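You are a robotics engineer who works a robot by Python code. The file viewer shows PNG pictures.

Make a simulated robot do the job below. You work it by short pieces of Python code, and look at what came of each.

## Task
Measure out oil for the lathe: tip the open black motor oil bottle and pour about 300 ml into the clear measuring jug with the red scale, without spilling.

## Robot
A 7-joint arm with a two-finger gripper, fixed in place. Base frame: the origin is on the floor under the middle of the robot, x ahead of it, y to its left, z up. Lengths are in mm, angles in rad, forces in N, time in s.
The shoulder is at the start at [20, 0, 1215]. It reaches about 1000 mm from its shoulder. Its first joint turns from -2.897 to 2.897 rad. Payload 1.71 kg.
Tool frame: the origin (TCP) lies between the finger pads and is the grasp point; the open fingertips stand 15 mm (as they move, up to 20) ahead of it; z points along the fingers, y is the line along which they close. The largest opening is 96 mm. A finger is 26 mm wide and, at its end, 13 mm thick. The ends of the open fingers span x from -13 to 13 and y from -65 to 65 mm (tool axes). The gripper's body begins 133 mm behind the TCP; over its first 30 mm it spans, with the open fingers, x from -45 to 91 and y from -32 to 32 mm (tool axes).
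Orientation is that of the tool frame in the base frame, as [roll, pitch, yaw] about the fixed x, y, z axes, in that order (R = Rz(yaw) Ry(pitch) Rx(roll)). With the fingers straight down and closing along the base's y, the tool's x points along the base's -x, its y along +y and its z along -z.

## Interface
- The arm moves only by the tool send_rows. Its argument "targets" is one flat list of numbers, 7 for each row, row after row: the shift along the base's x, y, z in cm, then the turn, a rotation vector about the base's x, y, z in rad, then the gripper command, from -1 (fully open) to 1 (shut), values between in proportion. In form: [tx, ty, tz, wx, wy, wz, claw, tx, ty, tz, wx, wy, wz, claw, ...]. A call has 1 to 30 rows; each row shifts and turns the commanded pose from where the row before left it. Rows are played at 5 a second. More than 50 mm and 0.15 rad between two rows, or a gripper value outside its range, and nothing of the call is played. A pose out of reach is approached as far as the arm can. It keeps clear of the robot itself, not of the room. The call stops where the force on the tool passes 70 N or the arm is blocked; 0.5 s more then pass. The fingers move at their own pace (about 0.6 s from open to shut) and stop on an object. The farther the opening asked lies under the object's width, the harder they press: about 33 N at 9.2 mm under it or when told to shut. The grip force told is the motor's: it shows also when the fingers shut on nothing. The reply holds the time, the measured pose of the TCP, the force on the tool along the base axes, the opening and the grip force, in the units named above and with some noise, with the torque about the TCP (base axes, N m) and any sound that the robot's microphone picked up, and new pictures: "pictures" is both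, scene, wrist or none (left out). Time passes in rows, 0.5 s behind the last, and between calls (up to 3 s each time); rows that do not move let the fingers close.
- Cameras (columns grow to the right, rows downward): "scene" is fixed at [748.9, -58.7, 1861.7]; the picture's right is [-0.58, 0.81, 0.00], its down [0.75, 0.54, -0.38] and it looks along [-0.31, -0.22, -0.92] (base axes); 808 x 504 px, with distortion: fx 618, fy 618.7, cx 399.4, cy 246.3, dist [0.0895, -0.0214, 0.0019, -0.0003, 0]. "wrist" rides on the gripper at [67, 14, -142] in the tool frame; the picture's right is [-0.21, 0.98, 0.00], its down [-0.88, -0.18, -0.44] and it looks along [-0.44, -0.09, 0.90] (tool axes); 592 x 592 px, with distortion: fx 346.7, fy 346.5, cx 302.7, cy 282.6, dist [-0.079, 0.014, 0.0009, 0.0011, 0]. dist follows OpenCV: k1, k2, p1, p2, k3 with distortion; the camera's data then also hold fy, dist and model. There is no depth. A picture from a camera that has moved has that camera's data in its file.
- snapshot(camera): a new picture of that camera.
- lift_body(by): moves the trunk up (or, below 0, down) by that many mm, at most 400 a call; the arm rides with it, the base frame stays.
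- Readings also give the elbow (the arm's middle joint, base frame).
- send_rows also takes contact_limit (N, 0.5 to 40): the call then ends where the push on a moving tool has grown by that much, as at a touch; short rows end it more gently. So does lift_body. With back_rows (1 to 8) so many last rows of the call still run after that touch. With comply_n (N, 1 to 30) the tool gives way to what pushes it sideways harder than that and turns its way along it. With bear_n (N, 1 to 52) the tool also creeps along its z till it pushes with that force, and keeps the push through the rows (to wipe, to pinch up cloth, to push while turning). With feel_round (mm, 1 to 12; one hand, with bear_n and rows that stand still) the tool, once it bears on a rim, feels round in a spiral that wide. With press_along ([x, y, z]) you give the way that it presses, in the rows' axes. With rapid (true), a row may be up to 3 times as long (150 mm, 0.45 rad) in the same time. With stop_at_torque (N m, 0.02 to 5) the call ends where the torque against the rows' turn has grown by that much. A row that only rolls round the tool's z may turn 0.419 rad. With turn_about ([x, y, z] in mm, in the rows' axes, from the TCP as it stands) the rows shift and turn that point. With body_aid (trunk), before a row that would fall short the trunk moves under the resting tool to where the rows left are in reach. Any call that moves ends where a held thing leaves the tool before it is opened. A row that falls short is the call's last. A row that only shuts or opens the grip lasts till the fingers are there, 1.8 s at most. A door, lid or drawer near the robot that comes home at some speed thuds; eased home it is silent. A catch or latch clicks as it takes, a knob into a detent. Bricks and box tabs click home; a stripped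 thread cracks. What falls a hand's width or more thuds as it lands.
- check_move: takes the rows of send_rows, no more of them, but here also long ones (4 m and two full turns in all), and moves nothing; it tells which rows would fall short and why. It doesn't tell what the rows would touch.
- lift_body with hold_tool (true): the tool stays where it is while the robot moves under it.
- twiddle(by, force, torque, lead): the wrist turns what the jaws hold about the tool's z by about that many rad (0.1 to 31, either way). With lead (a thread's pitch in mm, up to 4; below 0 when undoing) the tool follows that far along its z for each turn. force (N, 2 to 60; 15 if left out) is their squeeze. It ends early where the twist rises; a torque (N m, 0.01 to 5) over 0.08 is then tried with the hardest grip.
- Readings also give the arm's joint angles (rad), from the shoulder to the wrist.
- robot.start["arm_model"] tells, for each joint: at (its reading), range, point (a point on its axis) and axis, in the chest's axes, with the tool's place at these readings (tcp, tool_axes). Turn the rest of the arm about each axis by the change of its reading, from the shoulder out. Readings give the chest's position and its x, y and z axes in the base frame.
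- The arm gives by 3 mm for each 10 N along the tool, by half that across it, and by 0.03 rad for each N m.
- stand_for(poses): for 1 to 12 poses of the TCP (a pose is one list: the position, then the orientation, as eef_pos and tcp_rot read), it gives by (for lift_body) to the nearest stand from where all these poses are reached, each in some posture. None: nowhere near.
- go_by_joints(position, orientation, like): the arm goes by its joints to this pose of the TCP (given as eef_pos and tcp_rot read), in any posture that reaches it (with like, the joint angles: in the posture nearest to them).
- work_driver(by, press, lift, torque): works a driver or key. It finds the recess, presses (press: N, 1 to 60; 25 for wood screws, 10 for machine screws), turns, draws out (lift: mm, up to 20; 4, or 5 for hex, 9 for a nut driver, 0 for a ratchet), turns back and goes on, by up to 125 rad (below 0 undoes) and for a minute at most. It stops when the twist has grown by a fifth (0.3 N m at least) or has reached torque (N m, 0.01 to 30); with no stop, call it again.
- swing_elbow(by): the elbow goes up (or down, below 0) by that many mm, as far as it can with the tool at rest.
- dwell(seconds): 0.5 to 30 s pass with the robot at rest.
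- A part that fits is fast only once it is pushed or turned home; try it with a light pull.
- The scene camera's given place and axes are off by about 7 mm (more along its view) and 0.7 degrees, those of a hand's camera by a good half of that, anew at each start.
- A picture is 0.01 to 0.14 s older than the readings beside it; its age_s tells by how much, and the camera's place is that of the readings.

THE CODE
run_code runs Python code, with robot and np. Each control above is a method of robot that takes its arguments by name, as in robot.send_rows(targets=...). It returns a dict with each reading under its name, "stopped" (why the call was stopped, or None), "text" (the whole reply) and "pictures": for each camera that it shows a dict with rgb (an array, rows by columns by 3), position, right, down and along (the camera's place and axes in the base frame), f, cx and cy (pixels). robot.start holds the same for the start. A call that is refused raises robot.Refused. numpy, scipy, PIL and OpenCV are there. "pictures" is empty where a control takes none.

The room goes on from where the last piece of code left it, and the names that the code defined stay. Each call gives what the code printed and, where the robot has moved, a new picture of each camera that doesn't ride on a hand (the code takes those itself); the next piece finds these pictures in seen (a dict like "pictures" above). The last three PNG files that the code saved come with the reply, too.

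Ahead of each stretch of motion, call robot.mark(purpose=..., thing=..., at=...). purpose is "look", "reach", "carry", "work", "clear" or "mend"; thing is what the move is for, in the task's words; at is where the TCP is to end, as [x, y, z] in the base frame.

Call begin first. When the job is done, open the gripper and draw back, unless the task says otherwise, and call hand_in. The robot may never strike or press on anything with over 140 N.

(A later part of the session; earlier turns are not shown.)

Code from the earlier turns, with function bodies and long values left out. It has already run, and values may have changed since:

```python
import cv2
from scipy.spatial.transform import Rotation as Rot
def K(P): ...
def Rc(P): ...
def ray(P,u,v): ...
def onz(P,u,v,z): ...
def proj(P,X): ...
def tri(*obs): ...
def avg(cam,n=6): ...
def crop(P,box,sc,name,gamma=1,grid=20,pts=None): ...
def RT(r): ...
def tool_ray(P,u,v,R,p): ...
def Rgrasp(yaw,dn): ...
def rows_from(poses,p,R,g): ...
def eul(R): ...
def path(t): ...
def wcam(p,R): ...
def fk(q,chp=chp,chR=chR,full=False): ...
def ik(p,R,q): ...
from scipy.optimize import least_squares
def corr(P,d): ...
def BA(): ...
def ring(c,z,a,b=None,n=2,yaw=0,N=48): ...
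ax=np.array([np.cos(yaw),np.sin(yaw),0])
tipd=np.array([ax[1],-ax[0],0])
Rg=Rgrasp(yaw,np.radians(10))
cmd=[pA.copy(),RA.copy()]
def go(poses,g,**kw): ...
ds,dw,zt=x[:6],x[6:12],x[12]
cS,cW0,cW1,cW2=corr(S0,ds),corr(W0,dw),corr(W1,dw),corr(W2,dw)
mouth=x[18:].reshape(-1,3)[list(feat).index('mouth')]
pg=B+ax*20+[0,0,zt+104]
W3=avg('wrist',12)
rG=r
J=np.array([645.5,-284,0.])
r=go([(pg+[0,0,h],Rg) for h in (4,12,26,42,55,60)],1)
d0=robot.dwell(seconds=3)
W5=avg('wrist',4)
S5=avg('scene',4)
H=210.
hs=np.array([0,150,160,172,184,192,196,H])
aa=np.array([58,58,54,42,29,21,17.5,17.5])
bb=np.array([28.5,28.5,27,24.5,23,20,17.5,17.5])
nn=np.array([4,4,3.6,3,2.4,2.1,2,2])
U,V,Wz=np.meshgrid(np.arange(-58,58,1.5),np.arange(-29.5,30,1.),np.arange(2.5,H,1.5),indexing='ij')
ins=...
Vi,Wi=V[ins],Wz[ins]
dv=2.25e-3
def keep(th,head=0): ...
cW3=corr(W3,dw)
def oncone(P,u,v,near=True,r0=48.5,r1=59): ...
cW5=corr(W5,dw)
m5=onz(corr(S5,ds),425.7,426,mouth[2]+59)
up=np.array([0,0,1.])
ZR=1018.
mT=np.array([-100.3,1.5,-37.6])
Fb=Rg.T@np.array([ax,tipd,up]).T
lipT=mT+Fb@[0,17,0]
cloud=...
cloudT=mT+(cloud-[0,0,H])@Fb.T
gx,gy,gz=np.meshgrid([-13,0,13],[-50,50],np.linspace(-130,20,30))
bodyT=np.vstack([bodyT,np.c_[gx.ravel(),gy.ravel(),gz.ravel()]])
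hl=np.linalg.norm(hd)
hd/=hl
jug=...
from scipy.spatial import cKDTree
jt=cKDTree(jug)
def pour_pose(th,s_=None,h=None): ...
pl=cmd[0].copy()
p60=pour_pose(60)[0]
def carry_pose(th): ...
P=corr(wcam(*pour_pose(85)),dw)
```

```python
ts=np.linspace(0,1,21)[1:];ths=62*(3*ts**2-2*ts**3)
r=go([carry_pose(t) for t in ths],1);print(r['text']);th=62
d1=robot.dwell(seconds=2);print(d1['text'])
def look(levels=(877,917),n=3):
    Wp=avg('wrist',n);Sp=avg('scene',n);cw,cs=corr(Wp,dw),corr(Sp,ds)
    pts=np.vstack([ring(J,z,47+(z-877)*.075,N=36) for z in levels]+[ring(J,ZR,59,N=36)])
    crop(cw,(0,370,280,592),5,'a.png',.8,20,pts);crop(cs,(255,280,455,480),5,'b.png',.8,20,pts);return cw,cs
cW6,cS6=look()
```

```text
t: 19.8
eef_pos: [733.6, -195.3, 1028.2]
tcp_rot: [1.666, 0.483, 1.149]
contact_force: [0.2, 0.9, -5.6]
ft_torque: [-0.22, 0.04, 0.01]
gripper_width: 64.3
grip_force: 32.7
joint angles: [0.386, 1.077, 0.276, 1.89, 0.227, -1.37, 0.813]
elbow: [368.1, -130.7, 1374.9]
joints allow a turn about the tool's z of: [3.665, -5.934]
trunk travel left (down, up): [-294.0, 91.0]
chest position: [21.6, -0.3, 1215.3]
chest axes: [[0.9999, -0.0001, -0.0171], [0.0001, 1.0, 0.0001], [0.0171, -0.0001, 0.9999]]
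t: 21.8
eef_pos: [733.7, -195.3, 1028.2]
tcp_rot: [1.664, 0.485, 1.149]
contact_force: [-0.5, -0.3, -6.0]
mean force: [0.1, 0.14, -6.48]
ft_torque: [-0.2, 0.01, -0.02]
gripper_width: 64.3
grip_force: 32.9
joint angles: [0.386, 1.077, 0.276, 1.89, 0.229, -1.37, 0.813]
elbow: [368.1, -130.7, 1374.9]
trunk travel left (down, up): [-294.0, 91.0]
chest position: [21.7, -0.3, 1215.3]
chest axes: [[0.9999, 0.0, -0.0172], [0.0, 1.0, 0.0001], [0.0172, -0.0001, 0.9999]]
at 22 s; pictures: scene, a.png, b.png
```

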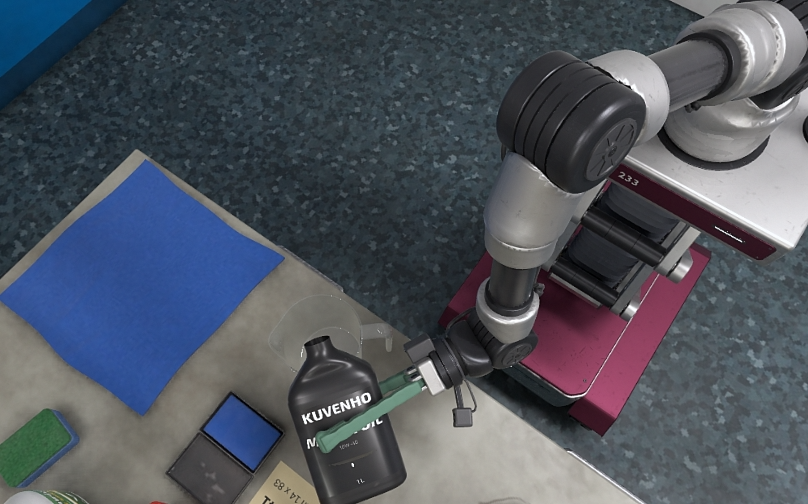

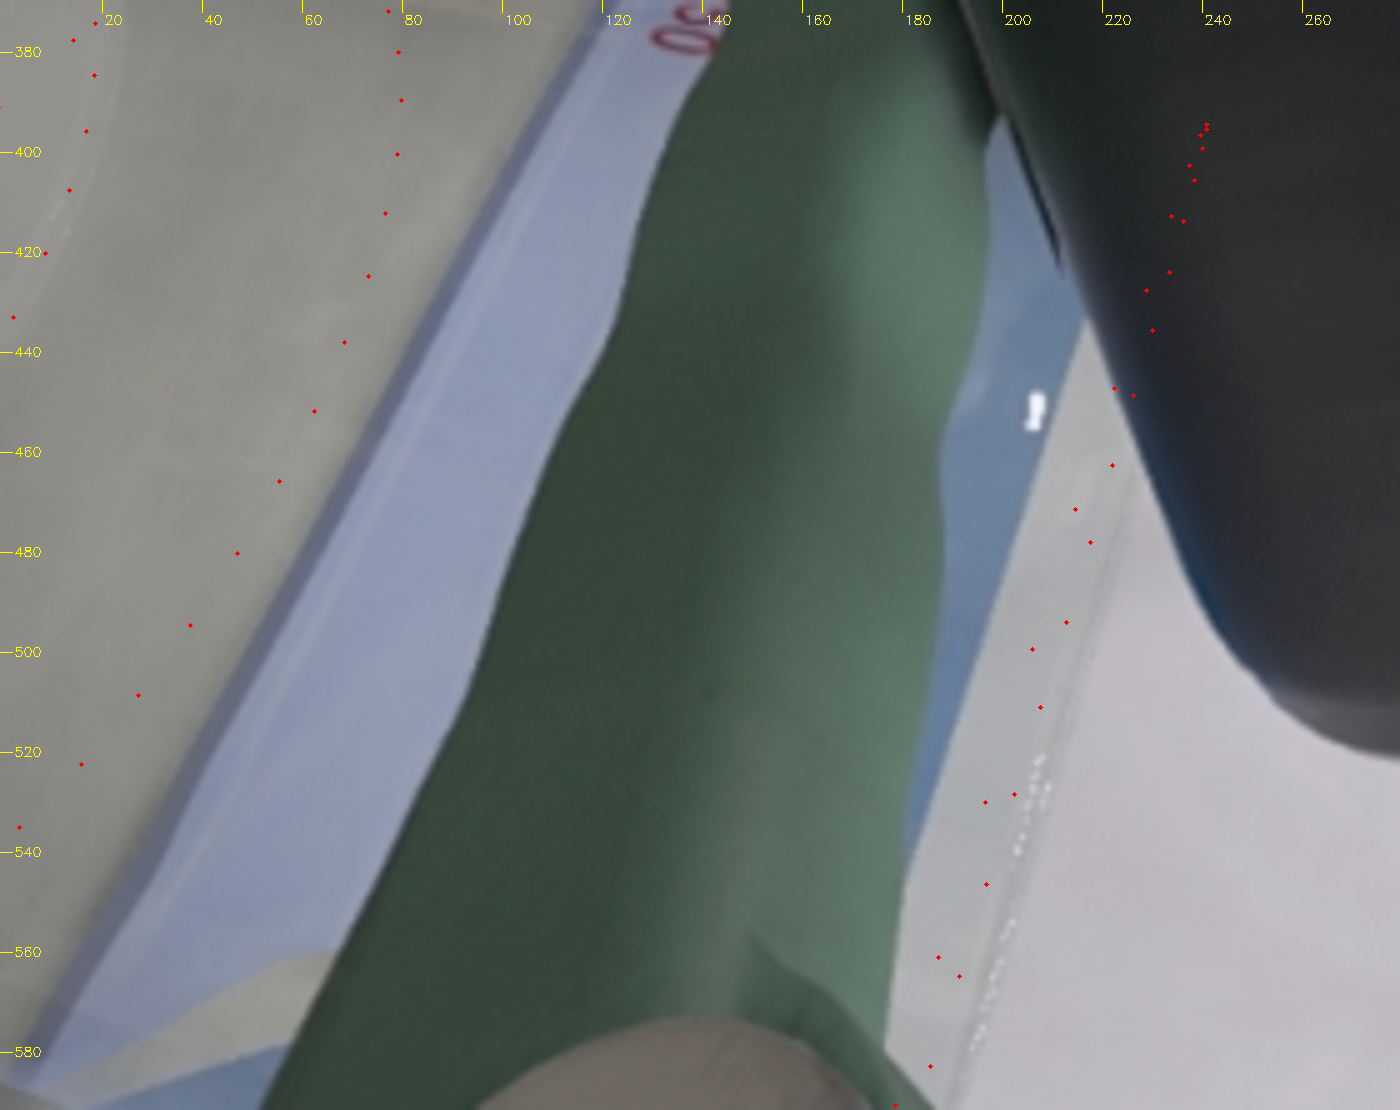

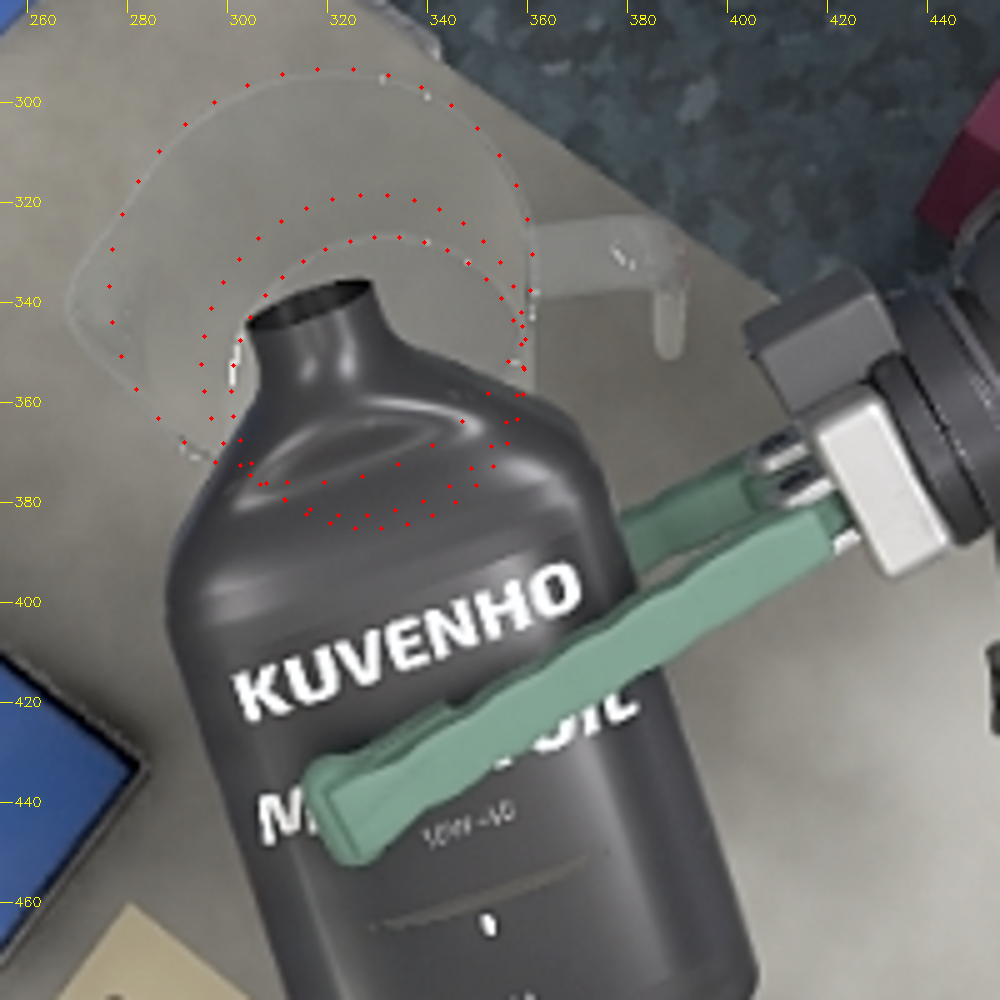

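```python
robot.mark(purpose='work',thing='pour oil from the black bottle into the measuring jug',at=[float(v) for v in pour_pose(86)[0]])
def amber(P):
    a=P['rgb'].astype(float);return (a[...,0]-a[...,2])/(a.sum(2)/3+10)
def oilpx(P):
    c=corr(P,ds);m=np.zeros(P['rgb'].shape[:2],np.uint8);cv2.fillPoly(m,[proj(c,ring(J,ZR,57)).round().astype(np.int32)],1)
    return int(((amber(P)>.3)&(m>0)).sum())
print('base',oilpx(cS6))
def tilt(to,n,hold=0,**kw):
    global th
    r=go([pour_pose(t) for t in list(np.linspace(th,to,n+1)[1:])+[to]*hold],1,**kw);th=to;return r
log=[]
for to,n in ((68,7),(72,7),(75,7),(77,6),(78.5,6),(80,6)):
    r=tilt(to,n,pictures='scene');o=oilpx(r['pictures']['scene']);print(r['t'],th,r['contact_force'],r['ft_torque'],o,[k for k in r if 'sound' in k])
    if o>25 or r['stopped']:break
cW7,cS7=look(n=1)
```

```text
base 0
23.9 68 [-0.1, 0.6, -5.9] [-0.18, -0.03, -0.01] 0 []
25.6 72 [0.5, -0.3, -6.4] [-0.18, -0.01, -0.02] 0 []
27.6 75 [0.2, 0.1, -6.1] [-0.2, 0.0, 0.01] 0 []
29.0 77 [0.6, -0.3, -5.8] [-0.18, -0.02, -0.02] 0 []
31.1 78.5 [-0.2, 0.1, -6.3] [-0.19, 0.03, 0.0] 0 []
33.3 80 [0.6, -0.3, -7.1] [-0.12, -0.05, 0.01] 0 []
at 34 s; pictures: scene, a.png, b.png
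```

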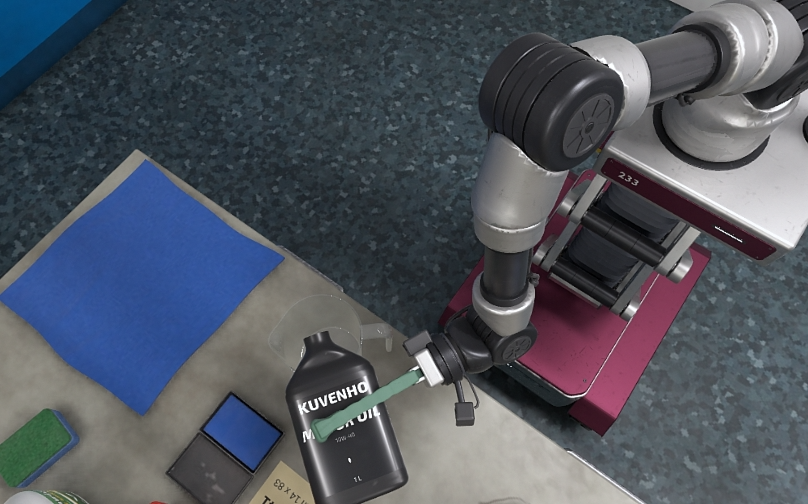

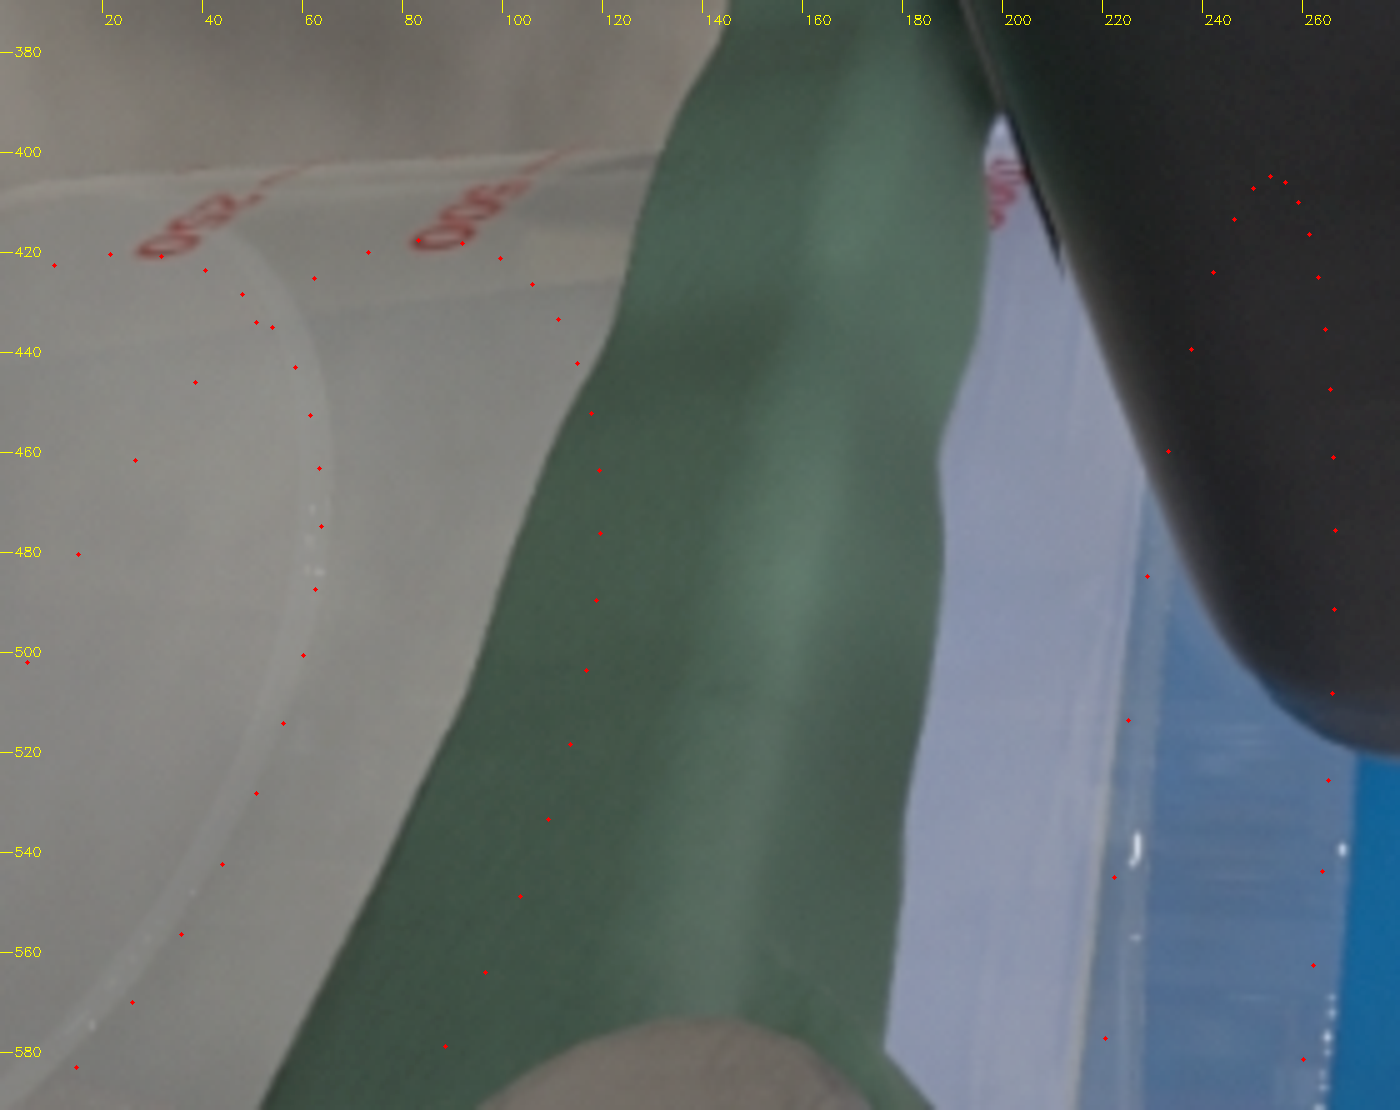

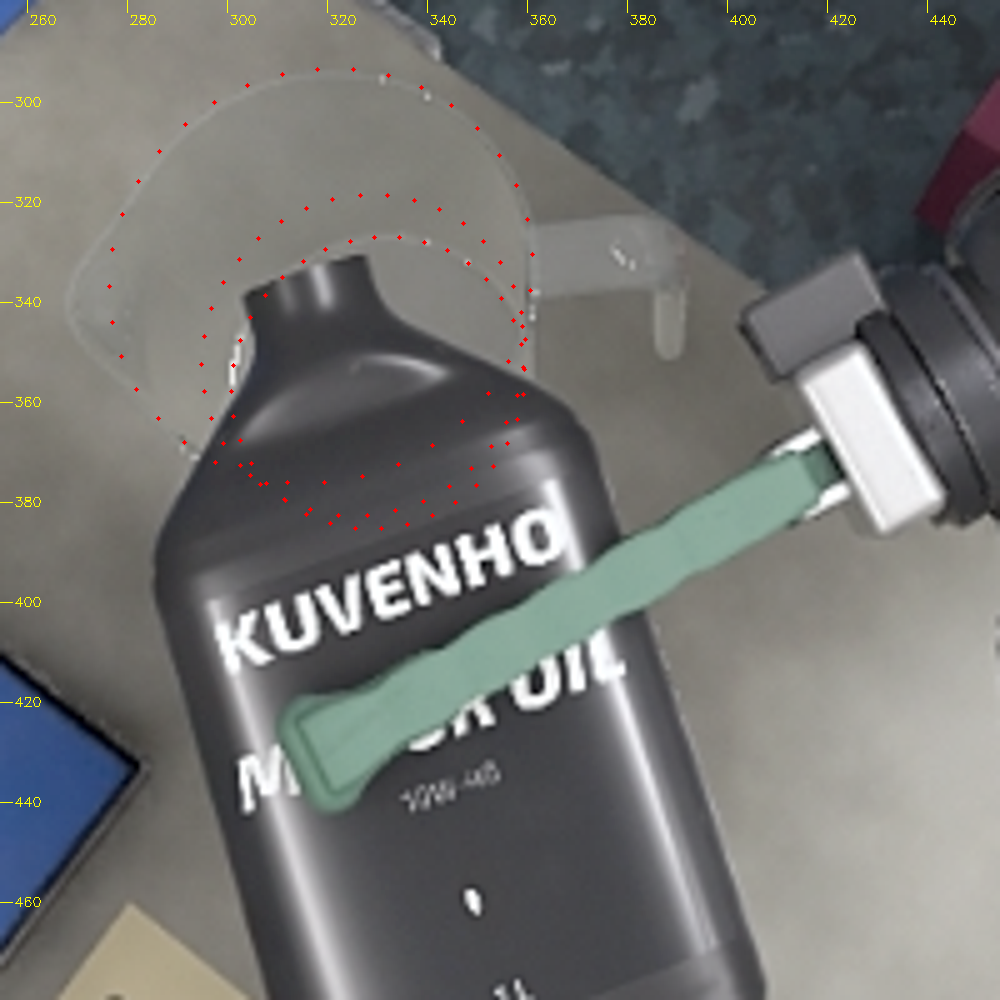

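```python
def oilw(P):
    a=amber(P);return int((a[435:590,0:60]>.25).sum()),int((a[470:590,195:235]>.15).sum())
print(oilw(cW7))
for to,n in ((81.5,6),(83,6),(84,5),(85,5)):
    r=tilt(to,n,pictures='wrist');o=oilw(r['pictures']['wrist']);print(r['t'],th,r['contact_force'],r['ft_torque'],o)
    if max(o)>25 or r['stopped']:break
print(r['text'])
cW8,cS8=look(n=1)
```

```text
(0, 0)
35.6 81.5 [0.4, -0.2, -6.0] [-0.17, -0.03, -0.01] (0, 0)
37.6 83 [0.2, 0.0, -6.6] [-0.15, -0.04, 0.02] (0, 0)
39.4 84 [-0.7, 0.4, -5.7] [-0.14, -0.02, 0.02] (218, 0)
t: 39.4
eef_pos: [732.6, -196.2, 1052.3]
tcp_rot: [1.588, 0.103, 1.133]
contact_force: [-0.7, 0.4, -5.7]
ft_torque: [-0.14, -0.02, 0.02]
gripper_width: 64.3
grip_force: 32.6
joint angles: [0.492, 1.086, 0.396, 1.909, 0.136, -1.44, 1.105]
elbow: [355.5, -159.3, 1372.7]
joints allow a turn about the tool's z of: [3.142, -6.283]
trunk travel left (down, up): [-294.0, 91.0]
chest position: [21.7, -0.2, 1215.3]
chest axes: [[0.9999, 0.0, -0.0172], [0.0, 1.0, 0.0001], [0.0172, -0.0001, 0.9999]]
at 41 s; pictures: scene, a.png, b.png
```

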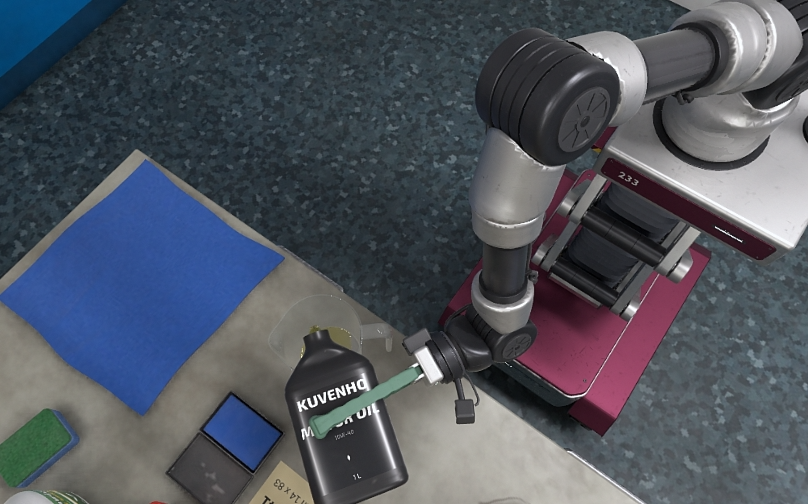

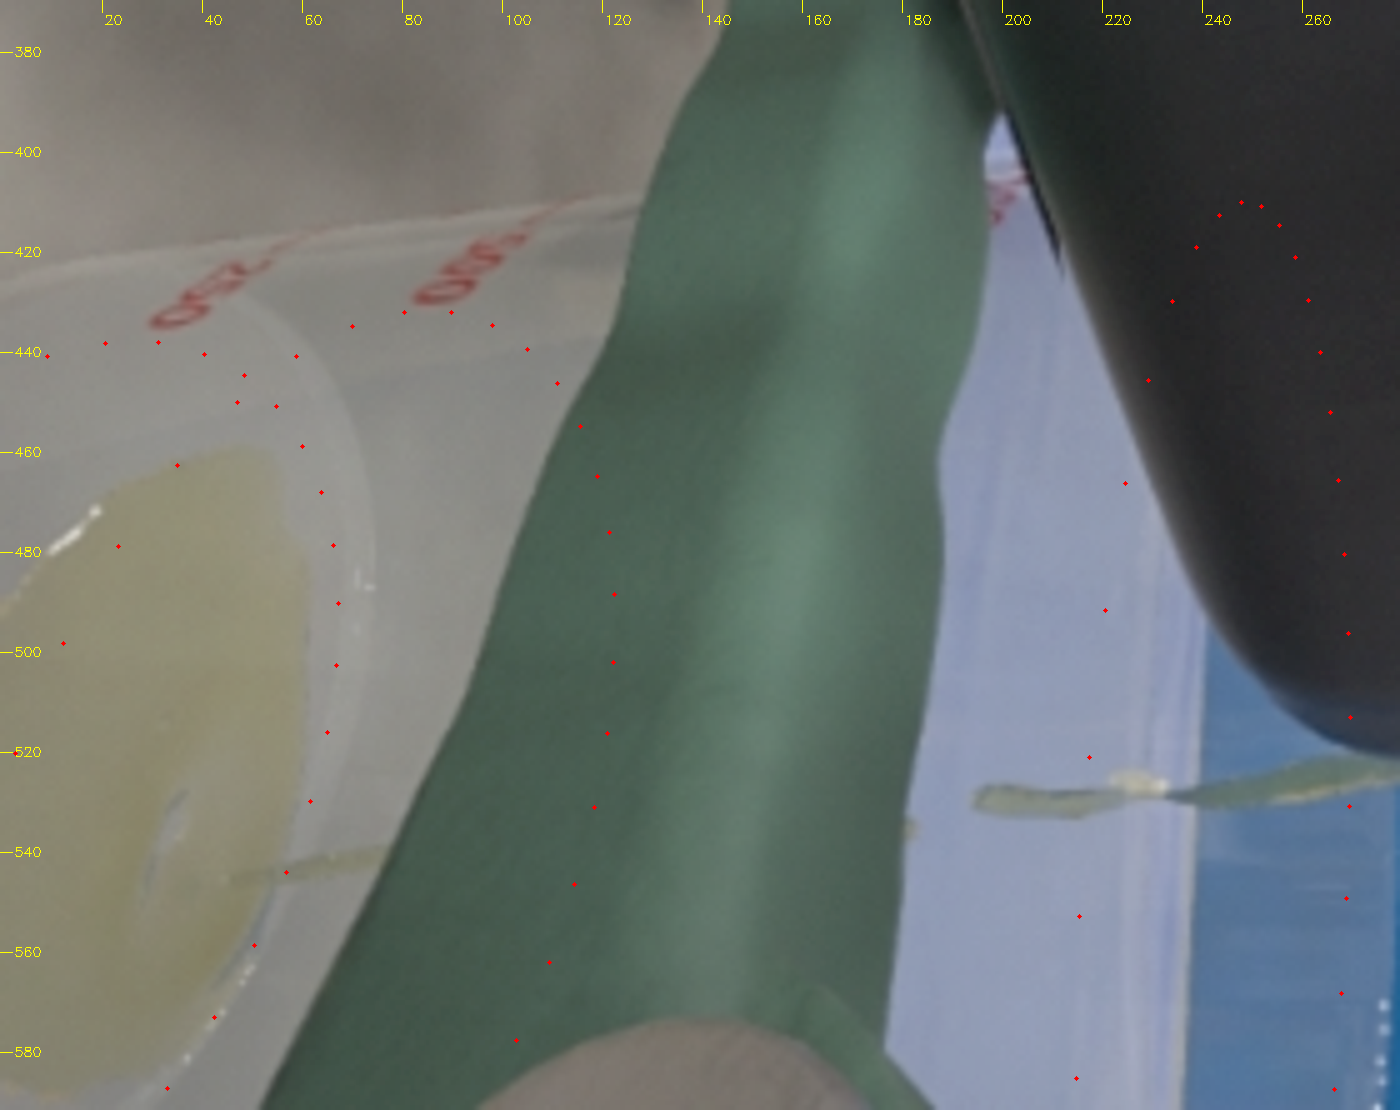

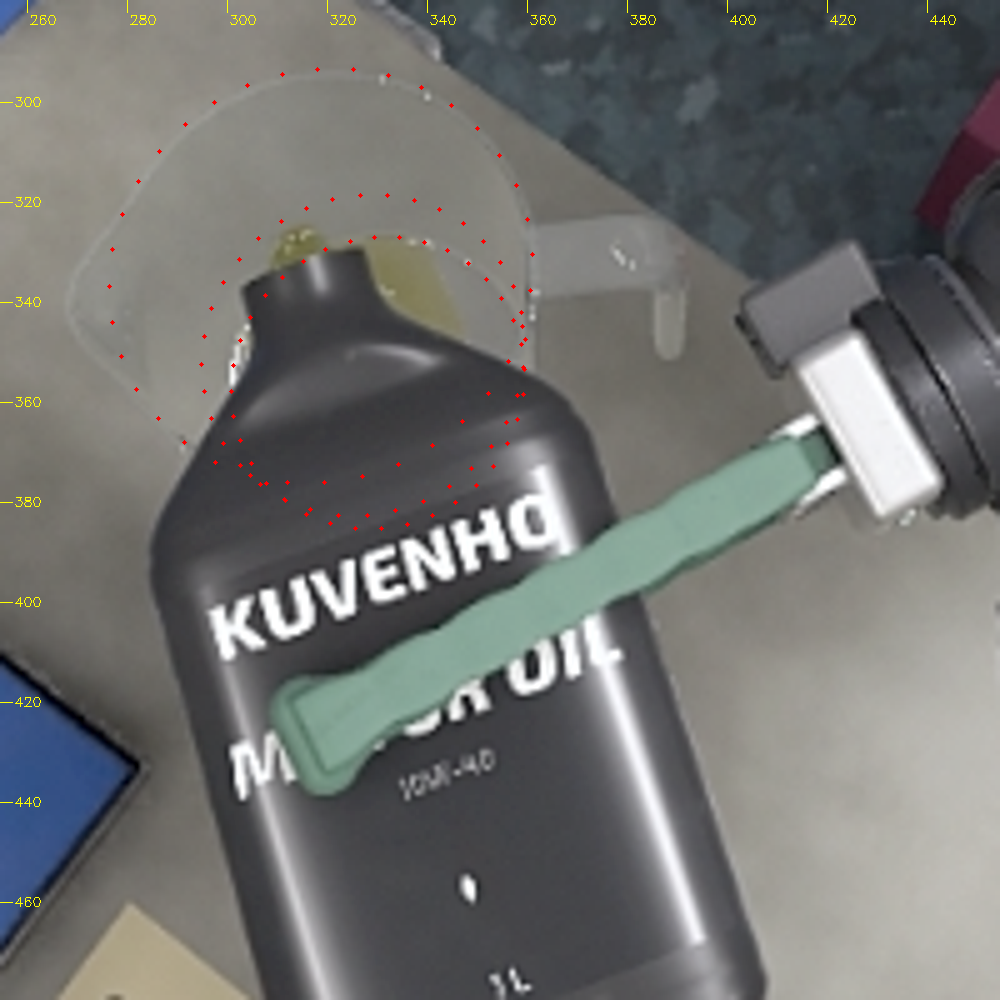

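```python
for to in (85.5,87):
    r=tilt(to,4,hold=6);print(r['t'],th,r.get('mean force'),r['ft_torque']);log.append((r['t'],th,r['mean force'][2]))
    if r['mean force'][2]>-4.8:break
cW9,cS9=look(n=1)
```

```text
46.6 85.5 [-0.21, 0.07, -5.75] [-0.16, -0.03, 0.0]
49.0 87 [-0.15, -0.16, -5.98] [-0.12, -0.04, 0.0]
at 50 s; pictures: scene, a.png, b.png
```

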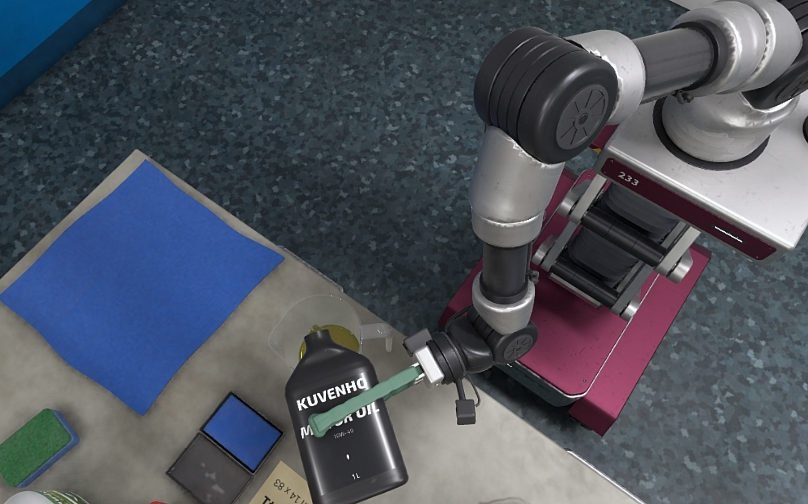

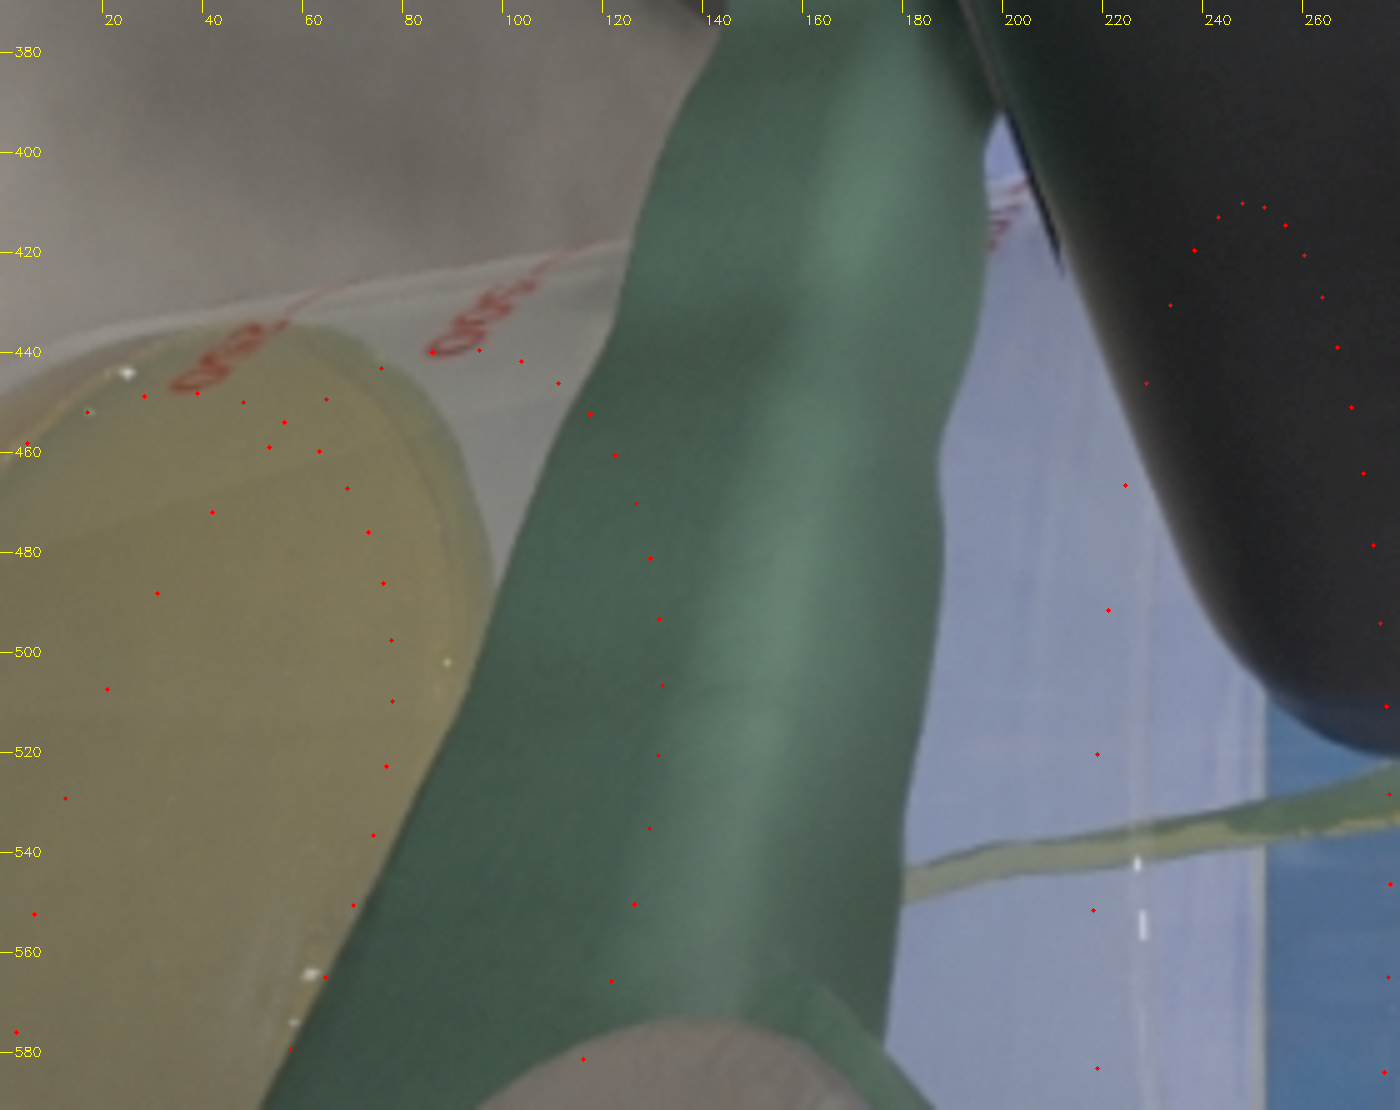

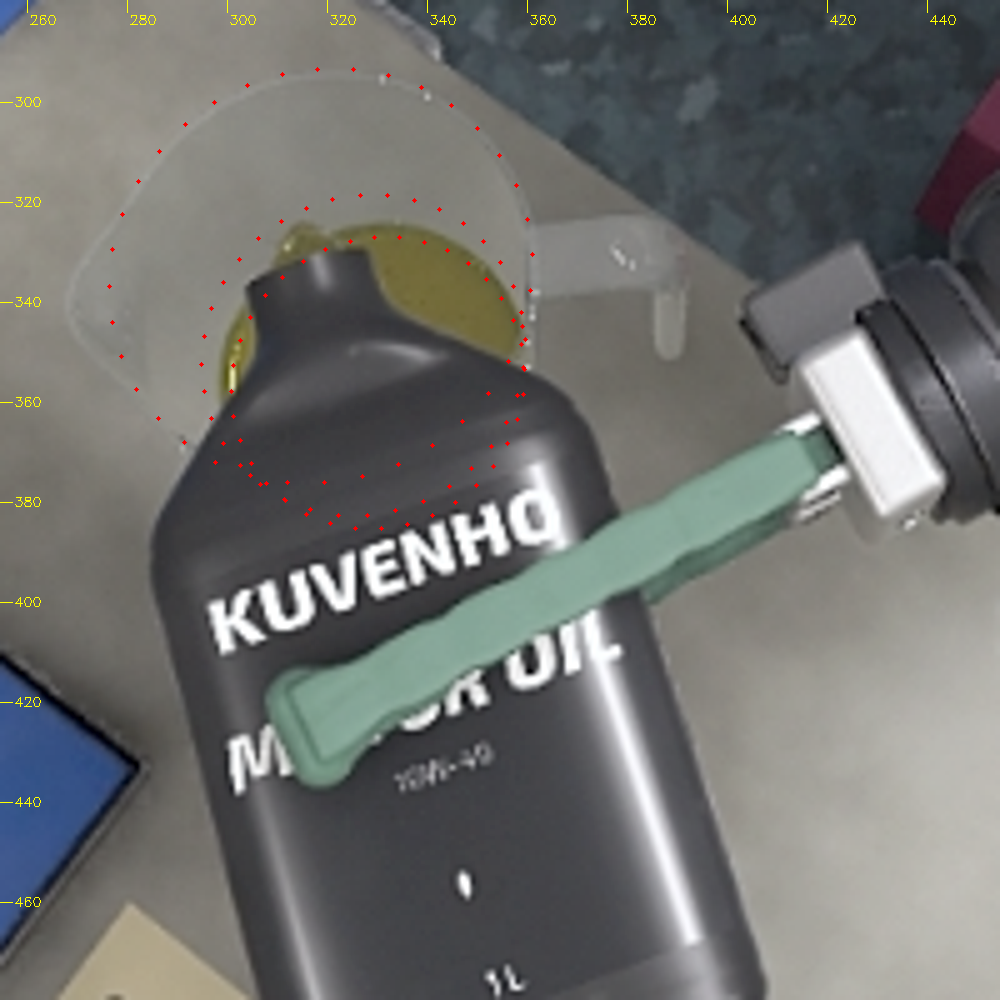

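```python
def rin(z):return 50.8+.070*(z-925.7)
def vol(z):
    return 250+np.pi/3/.070*(rin(z)**3-rin(910.3)**3)/1000
def zof(v):return np.interp(v,vol(np.arange(870,1010.)),np.arange(870,1010.))
c5=lambda L:np.array(L,float)/5-.5+[0,370]
def dcurve(P,X,uv):
    C=proj(P,X);A_,B_=C[:-1],C[1:];o=[]
    for p in uv:
        d=B_-A_;t=np.clip(((p-A_)*d).sum(1)/(d*d).sum(1),0,1);e=p-(A_+t[:,None]*d);i=np.linalg.norm(e,axis=1).argmin()
        o.append(np.sign(d[i,0]*e[i,1]-d[i,1]*e[i,0])*np.linalg.norm(e[i]))
    return np.array(o)
def cring(z,r_,N=180):
    X=ring(J,z,r_,N=N);return np.vstack([X,X[:1]])
def res(x):
    P=corr(cW7,x[:6]);a=x[6]
    o=[x[:3]/4,x[3:6]/.012,[(a-np.radians(45))/.15]]
    for z,uv in ((910.3,(187,228)),(941.1,(458,217))):
        o.append((proj(P,J+[(rin(z)+2)*np.cos(a),(rin(z)+2)*np.sin(a),z])[0]-c5([uv])[0])/1.)
    o.append(dcurve(P,cring(910.3,rin(910.3)+2),c5([(140,255),(258,187),(300,168)]))/.7)
    o.append(dcurve(P,cring(941.1,rin(941.1)+2),c5([(412,245),(515,186),(555,157)]))/.7)
    o.append(dcurve(P,cring(876.5,rin(876.5)),c5([(225,238),(283,283),(314,360),(322,500),(305,680),(260,820),(182,935),(92,1030)]))/2)
    o.append(dcurve(P,cring(x[7],rin(x[7])+1),c5([(1138,845),(1135,938),(1343,850),(1340,965),(1333,1000),(1320,1090)]))/1)
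    return np.concatenate(o)
sol=least_squares(res,np.r_[np.zeros(6),.78,1018],x_scale='jac');d2=sol.x[:6];print(sol.cost,sol.x.round(3))
def yel(P):
    a=cv2.GaussianBlur(P['rgb'].astype(np.float32),(0,0),.7);return (a[...,0]+a[...,1])/2-a[...,2]
from scipy.ndimage import map_coordinates
def level(P,cam):
    Y=yel(P);zs=np.arange(876,945,.25);ang=np.radians(np.arange(0,360,2.))
    X=np.stack([J[0]+rin(zs)[:,None]*np.cos(ang),J[1]+rin(zs)[:,None]*np.sin(ang),zs[:,None]+0*ang],-1)
    uv=proj(P,X.reshape(-1,3)).reshape(len(zs),len(ang),2)
    if cam=='scene':
        k=uv[160];sel=(k[:,0]>322)&(k[:,0]<345)&(k[:,1]<335);w_=16
        prof=map_coordinates(Y,[uv[:,sel,1],uv[:,sel,0]],order=1).mean(1)
    else:
        sel=(np.degrees(ang)>=350)|(np.degrees(ang)<=4);w_=5
        prof=map_coordinates(Y,[uv[:,sel,1],uv[:,sel,0]],order=1).mean(1)
    g=prof[:-2*w_]-prof[2*w_:];z=zs[w_+g.argmax()];return float(z),round(float(vol(z)))
print(level(cS9,'scene'),level(corr(cW9,d2),'wrist'))
r=tilt(88.5,4,hold=6,pictures='both');log.append((r['t'],th,r['mean force'][2]));print(log[-1])
def show(r,vs=(250,300)):
    cw=corr(corr(r['pictures']['wrist'],dw),d2);cs=corr(r['pictures']['scene'],ds)
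    lw,ls=level(cw,'wrist'),level(cs,'scene');print('wrist',lw,'scene',ls)
    pts=np.vstack([ring(J,z,rin(z),N=48) for z in [lw[0]]+[zof(v) for v in vs]])
    crop(cw,(0,400,190,592),6,'a.png',.8,20,pts);crop(cs,(260,285,400,400),7,'b.png',.8,20,pts);return cw,cs
cw,cs=show(r,(300,))
```

```text
34.5553783236512 [ 9.340000e-01  9.519000e+00  4.598000e+00 -1.100000e-02 -3.000000e-03
  2.100000e-02  8.450000e-01  1.019212e+03]
(888.0, 82) (891.25, 106)
(55.9, 88.5, -4.67)
wrist (898.5, 160) scene (898.25, 158)
at 57 s; pictures: scene, a.png, b.png
```

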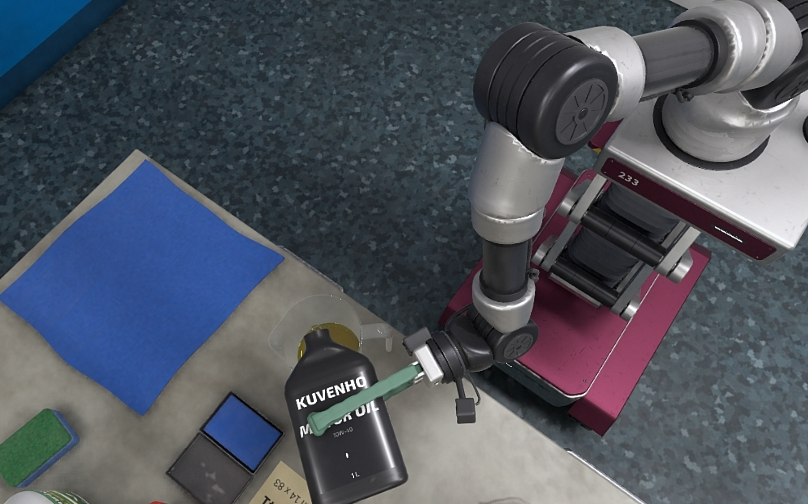

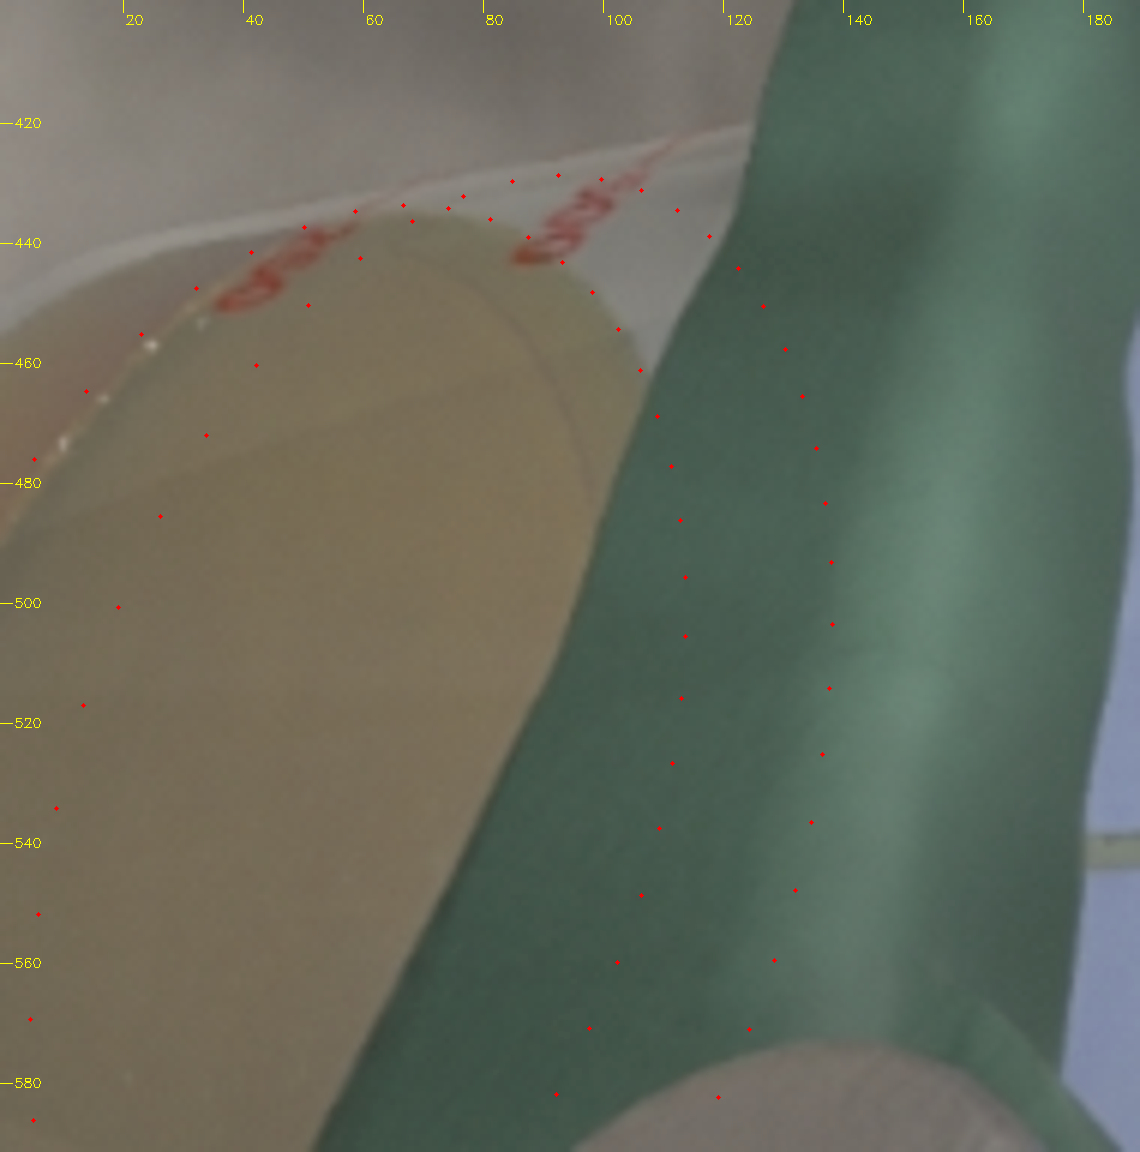

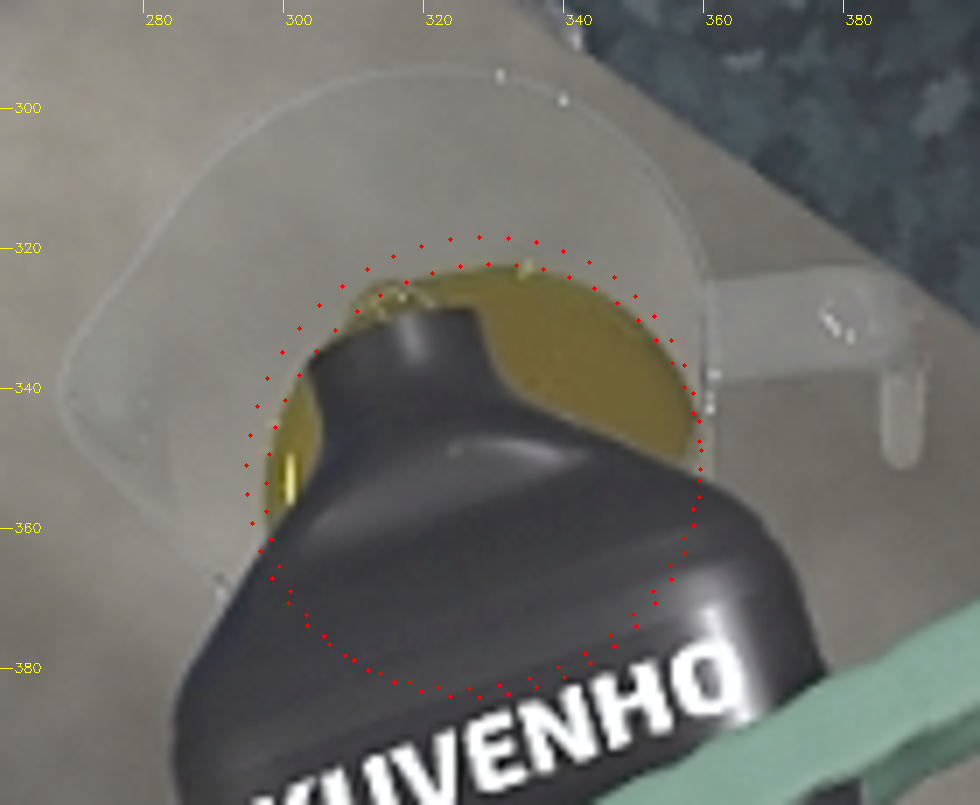

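```python
hist=[]
def meas(P,t):
    v=level(corr(P,ds),'scene')[1];hist.append((t,v));return v
def rate():
    h=np.array([a for a in hist if a[0]>hist[-1][0]-4.5])
    return float(np.clip(np.polyfit(h[:,0],h[:,1],1)[0],0,25)) if len(h)>2 else 12.
r=tilt(89.7,4,pictures='scene');v=meas(r['pictures']['scene'],r['t']);print(r['t'],th,v)
for i in range(40):
    if v+rate()*1.6>=298:break
    if (v<235 and th<90.5) or (rate()<5.5 and v<280 and th<95 and i%2==0):
        r=tilt(th+.9,3,pictures='scene');P=r['pictures']['scene'];f=r['contact_force'][2]
    else:
        r=robot.dwell(seconds=.5);P=robot.snapshot(camera='scene')['pictures']['scene'];f=r['mean force'][2]
    v=meas(P,r['t']);log.append((r['t'],th,f));print(r['t'],round(th,1),v,round(rate(),1),f)
    if np.mean([l[2] for l in log[-3:]])>-3.5:print('weight stop');break
r=go([pour_pose(t) for t in (th-3,th-8,th-13,th-17,71,70)],1);th=70
robot.dwell(seconds=1.5)
d3=robot.dwell(seconds=4);print(d3['text'])
cw,cs=show({'pictures':{'wrist':avg('wrist',3),'scene':avg('scene',3)}},(250,300))
crop(cw,(0,300,330,592),4,'c.png',.8,20)
```

```text
61.3 89.7 202
62.6 90.6 223 12.0 -4.1
63.6 90.6 221 8.6 -4.14
65.0 90.6 246 11.0 -3.92
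66.5 90.6 252 8.7 -3.79
67.8 90.6 277 12.3 -3.77
69.2 90.6 277 8.4 -3.42
70.6 90.6 289 8.0 -3.97
t: 78.5
eef_pos: [732.7, -197.7, 1036.7]
tcp_rot: [1.63, 0.339, 1.138]
contact_force: [-1.2, 0.0, -3.1]
mean force: [-0.09, -0.06, -3.48]
ft_torque: [-0.16, 0.03, -0.02]
gripper_width: 64.3
grip_force: 32.8
joint angles: [0.428, 1.086, 0.314, 1.897, 0.182, -1.403, 0.932]
elbow: [364.2, -147.4, 1371.8]
trunk travel left (down, up): [-294.0, 91.0]
chest position: [21.4, -0.2, 1215.3]
chest axes: [[0.9999, 0.0, -0.017], [0.0, 1.0, 0.0001], [0.017, -0.0001, 0.9999]]
wrist (924.25, 360) scene (908.5, 236)
at 79 s; pictures: scene, a.png, b.png, c.png
```

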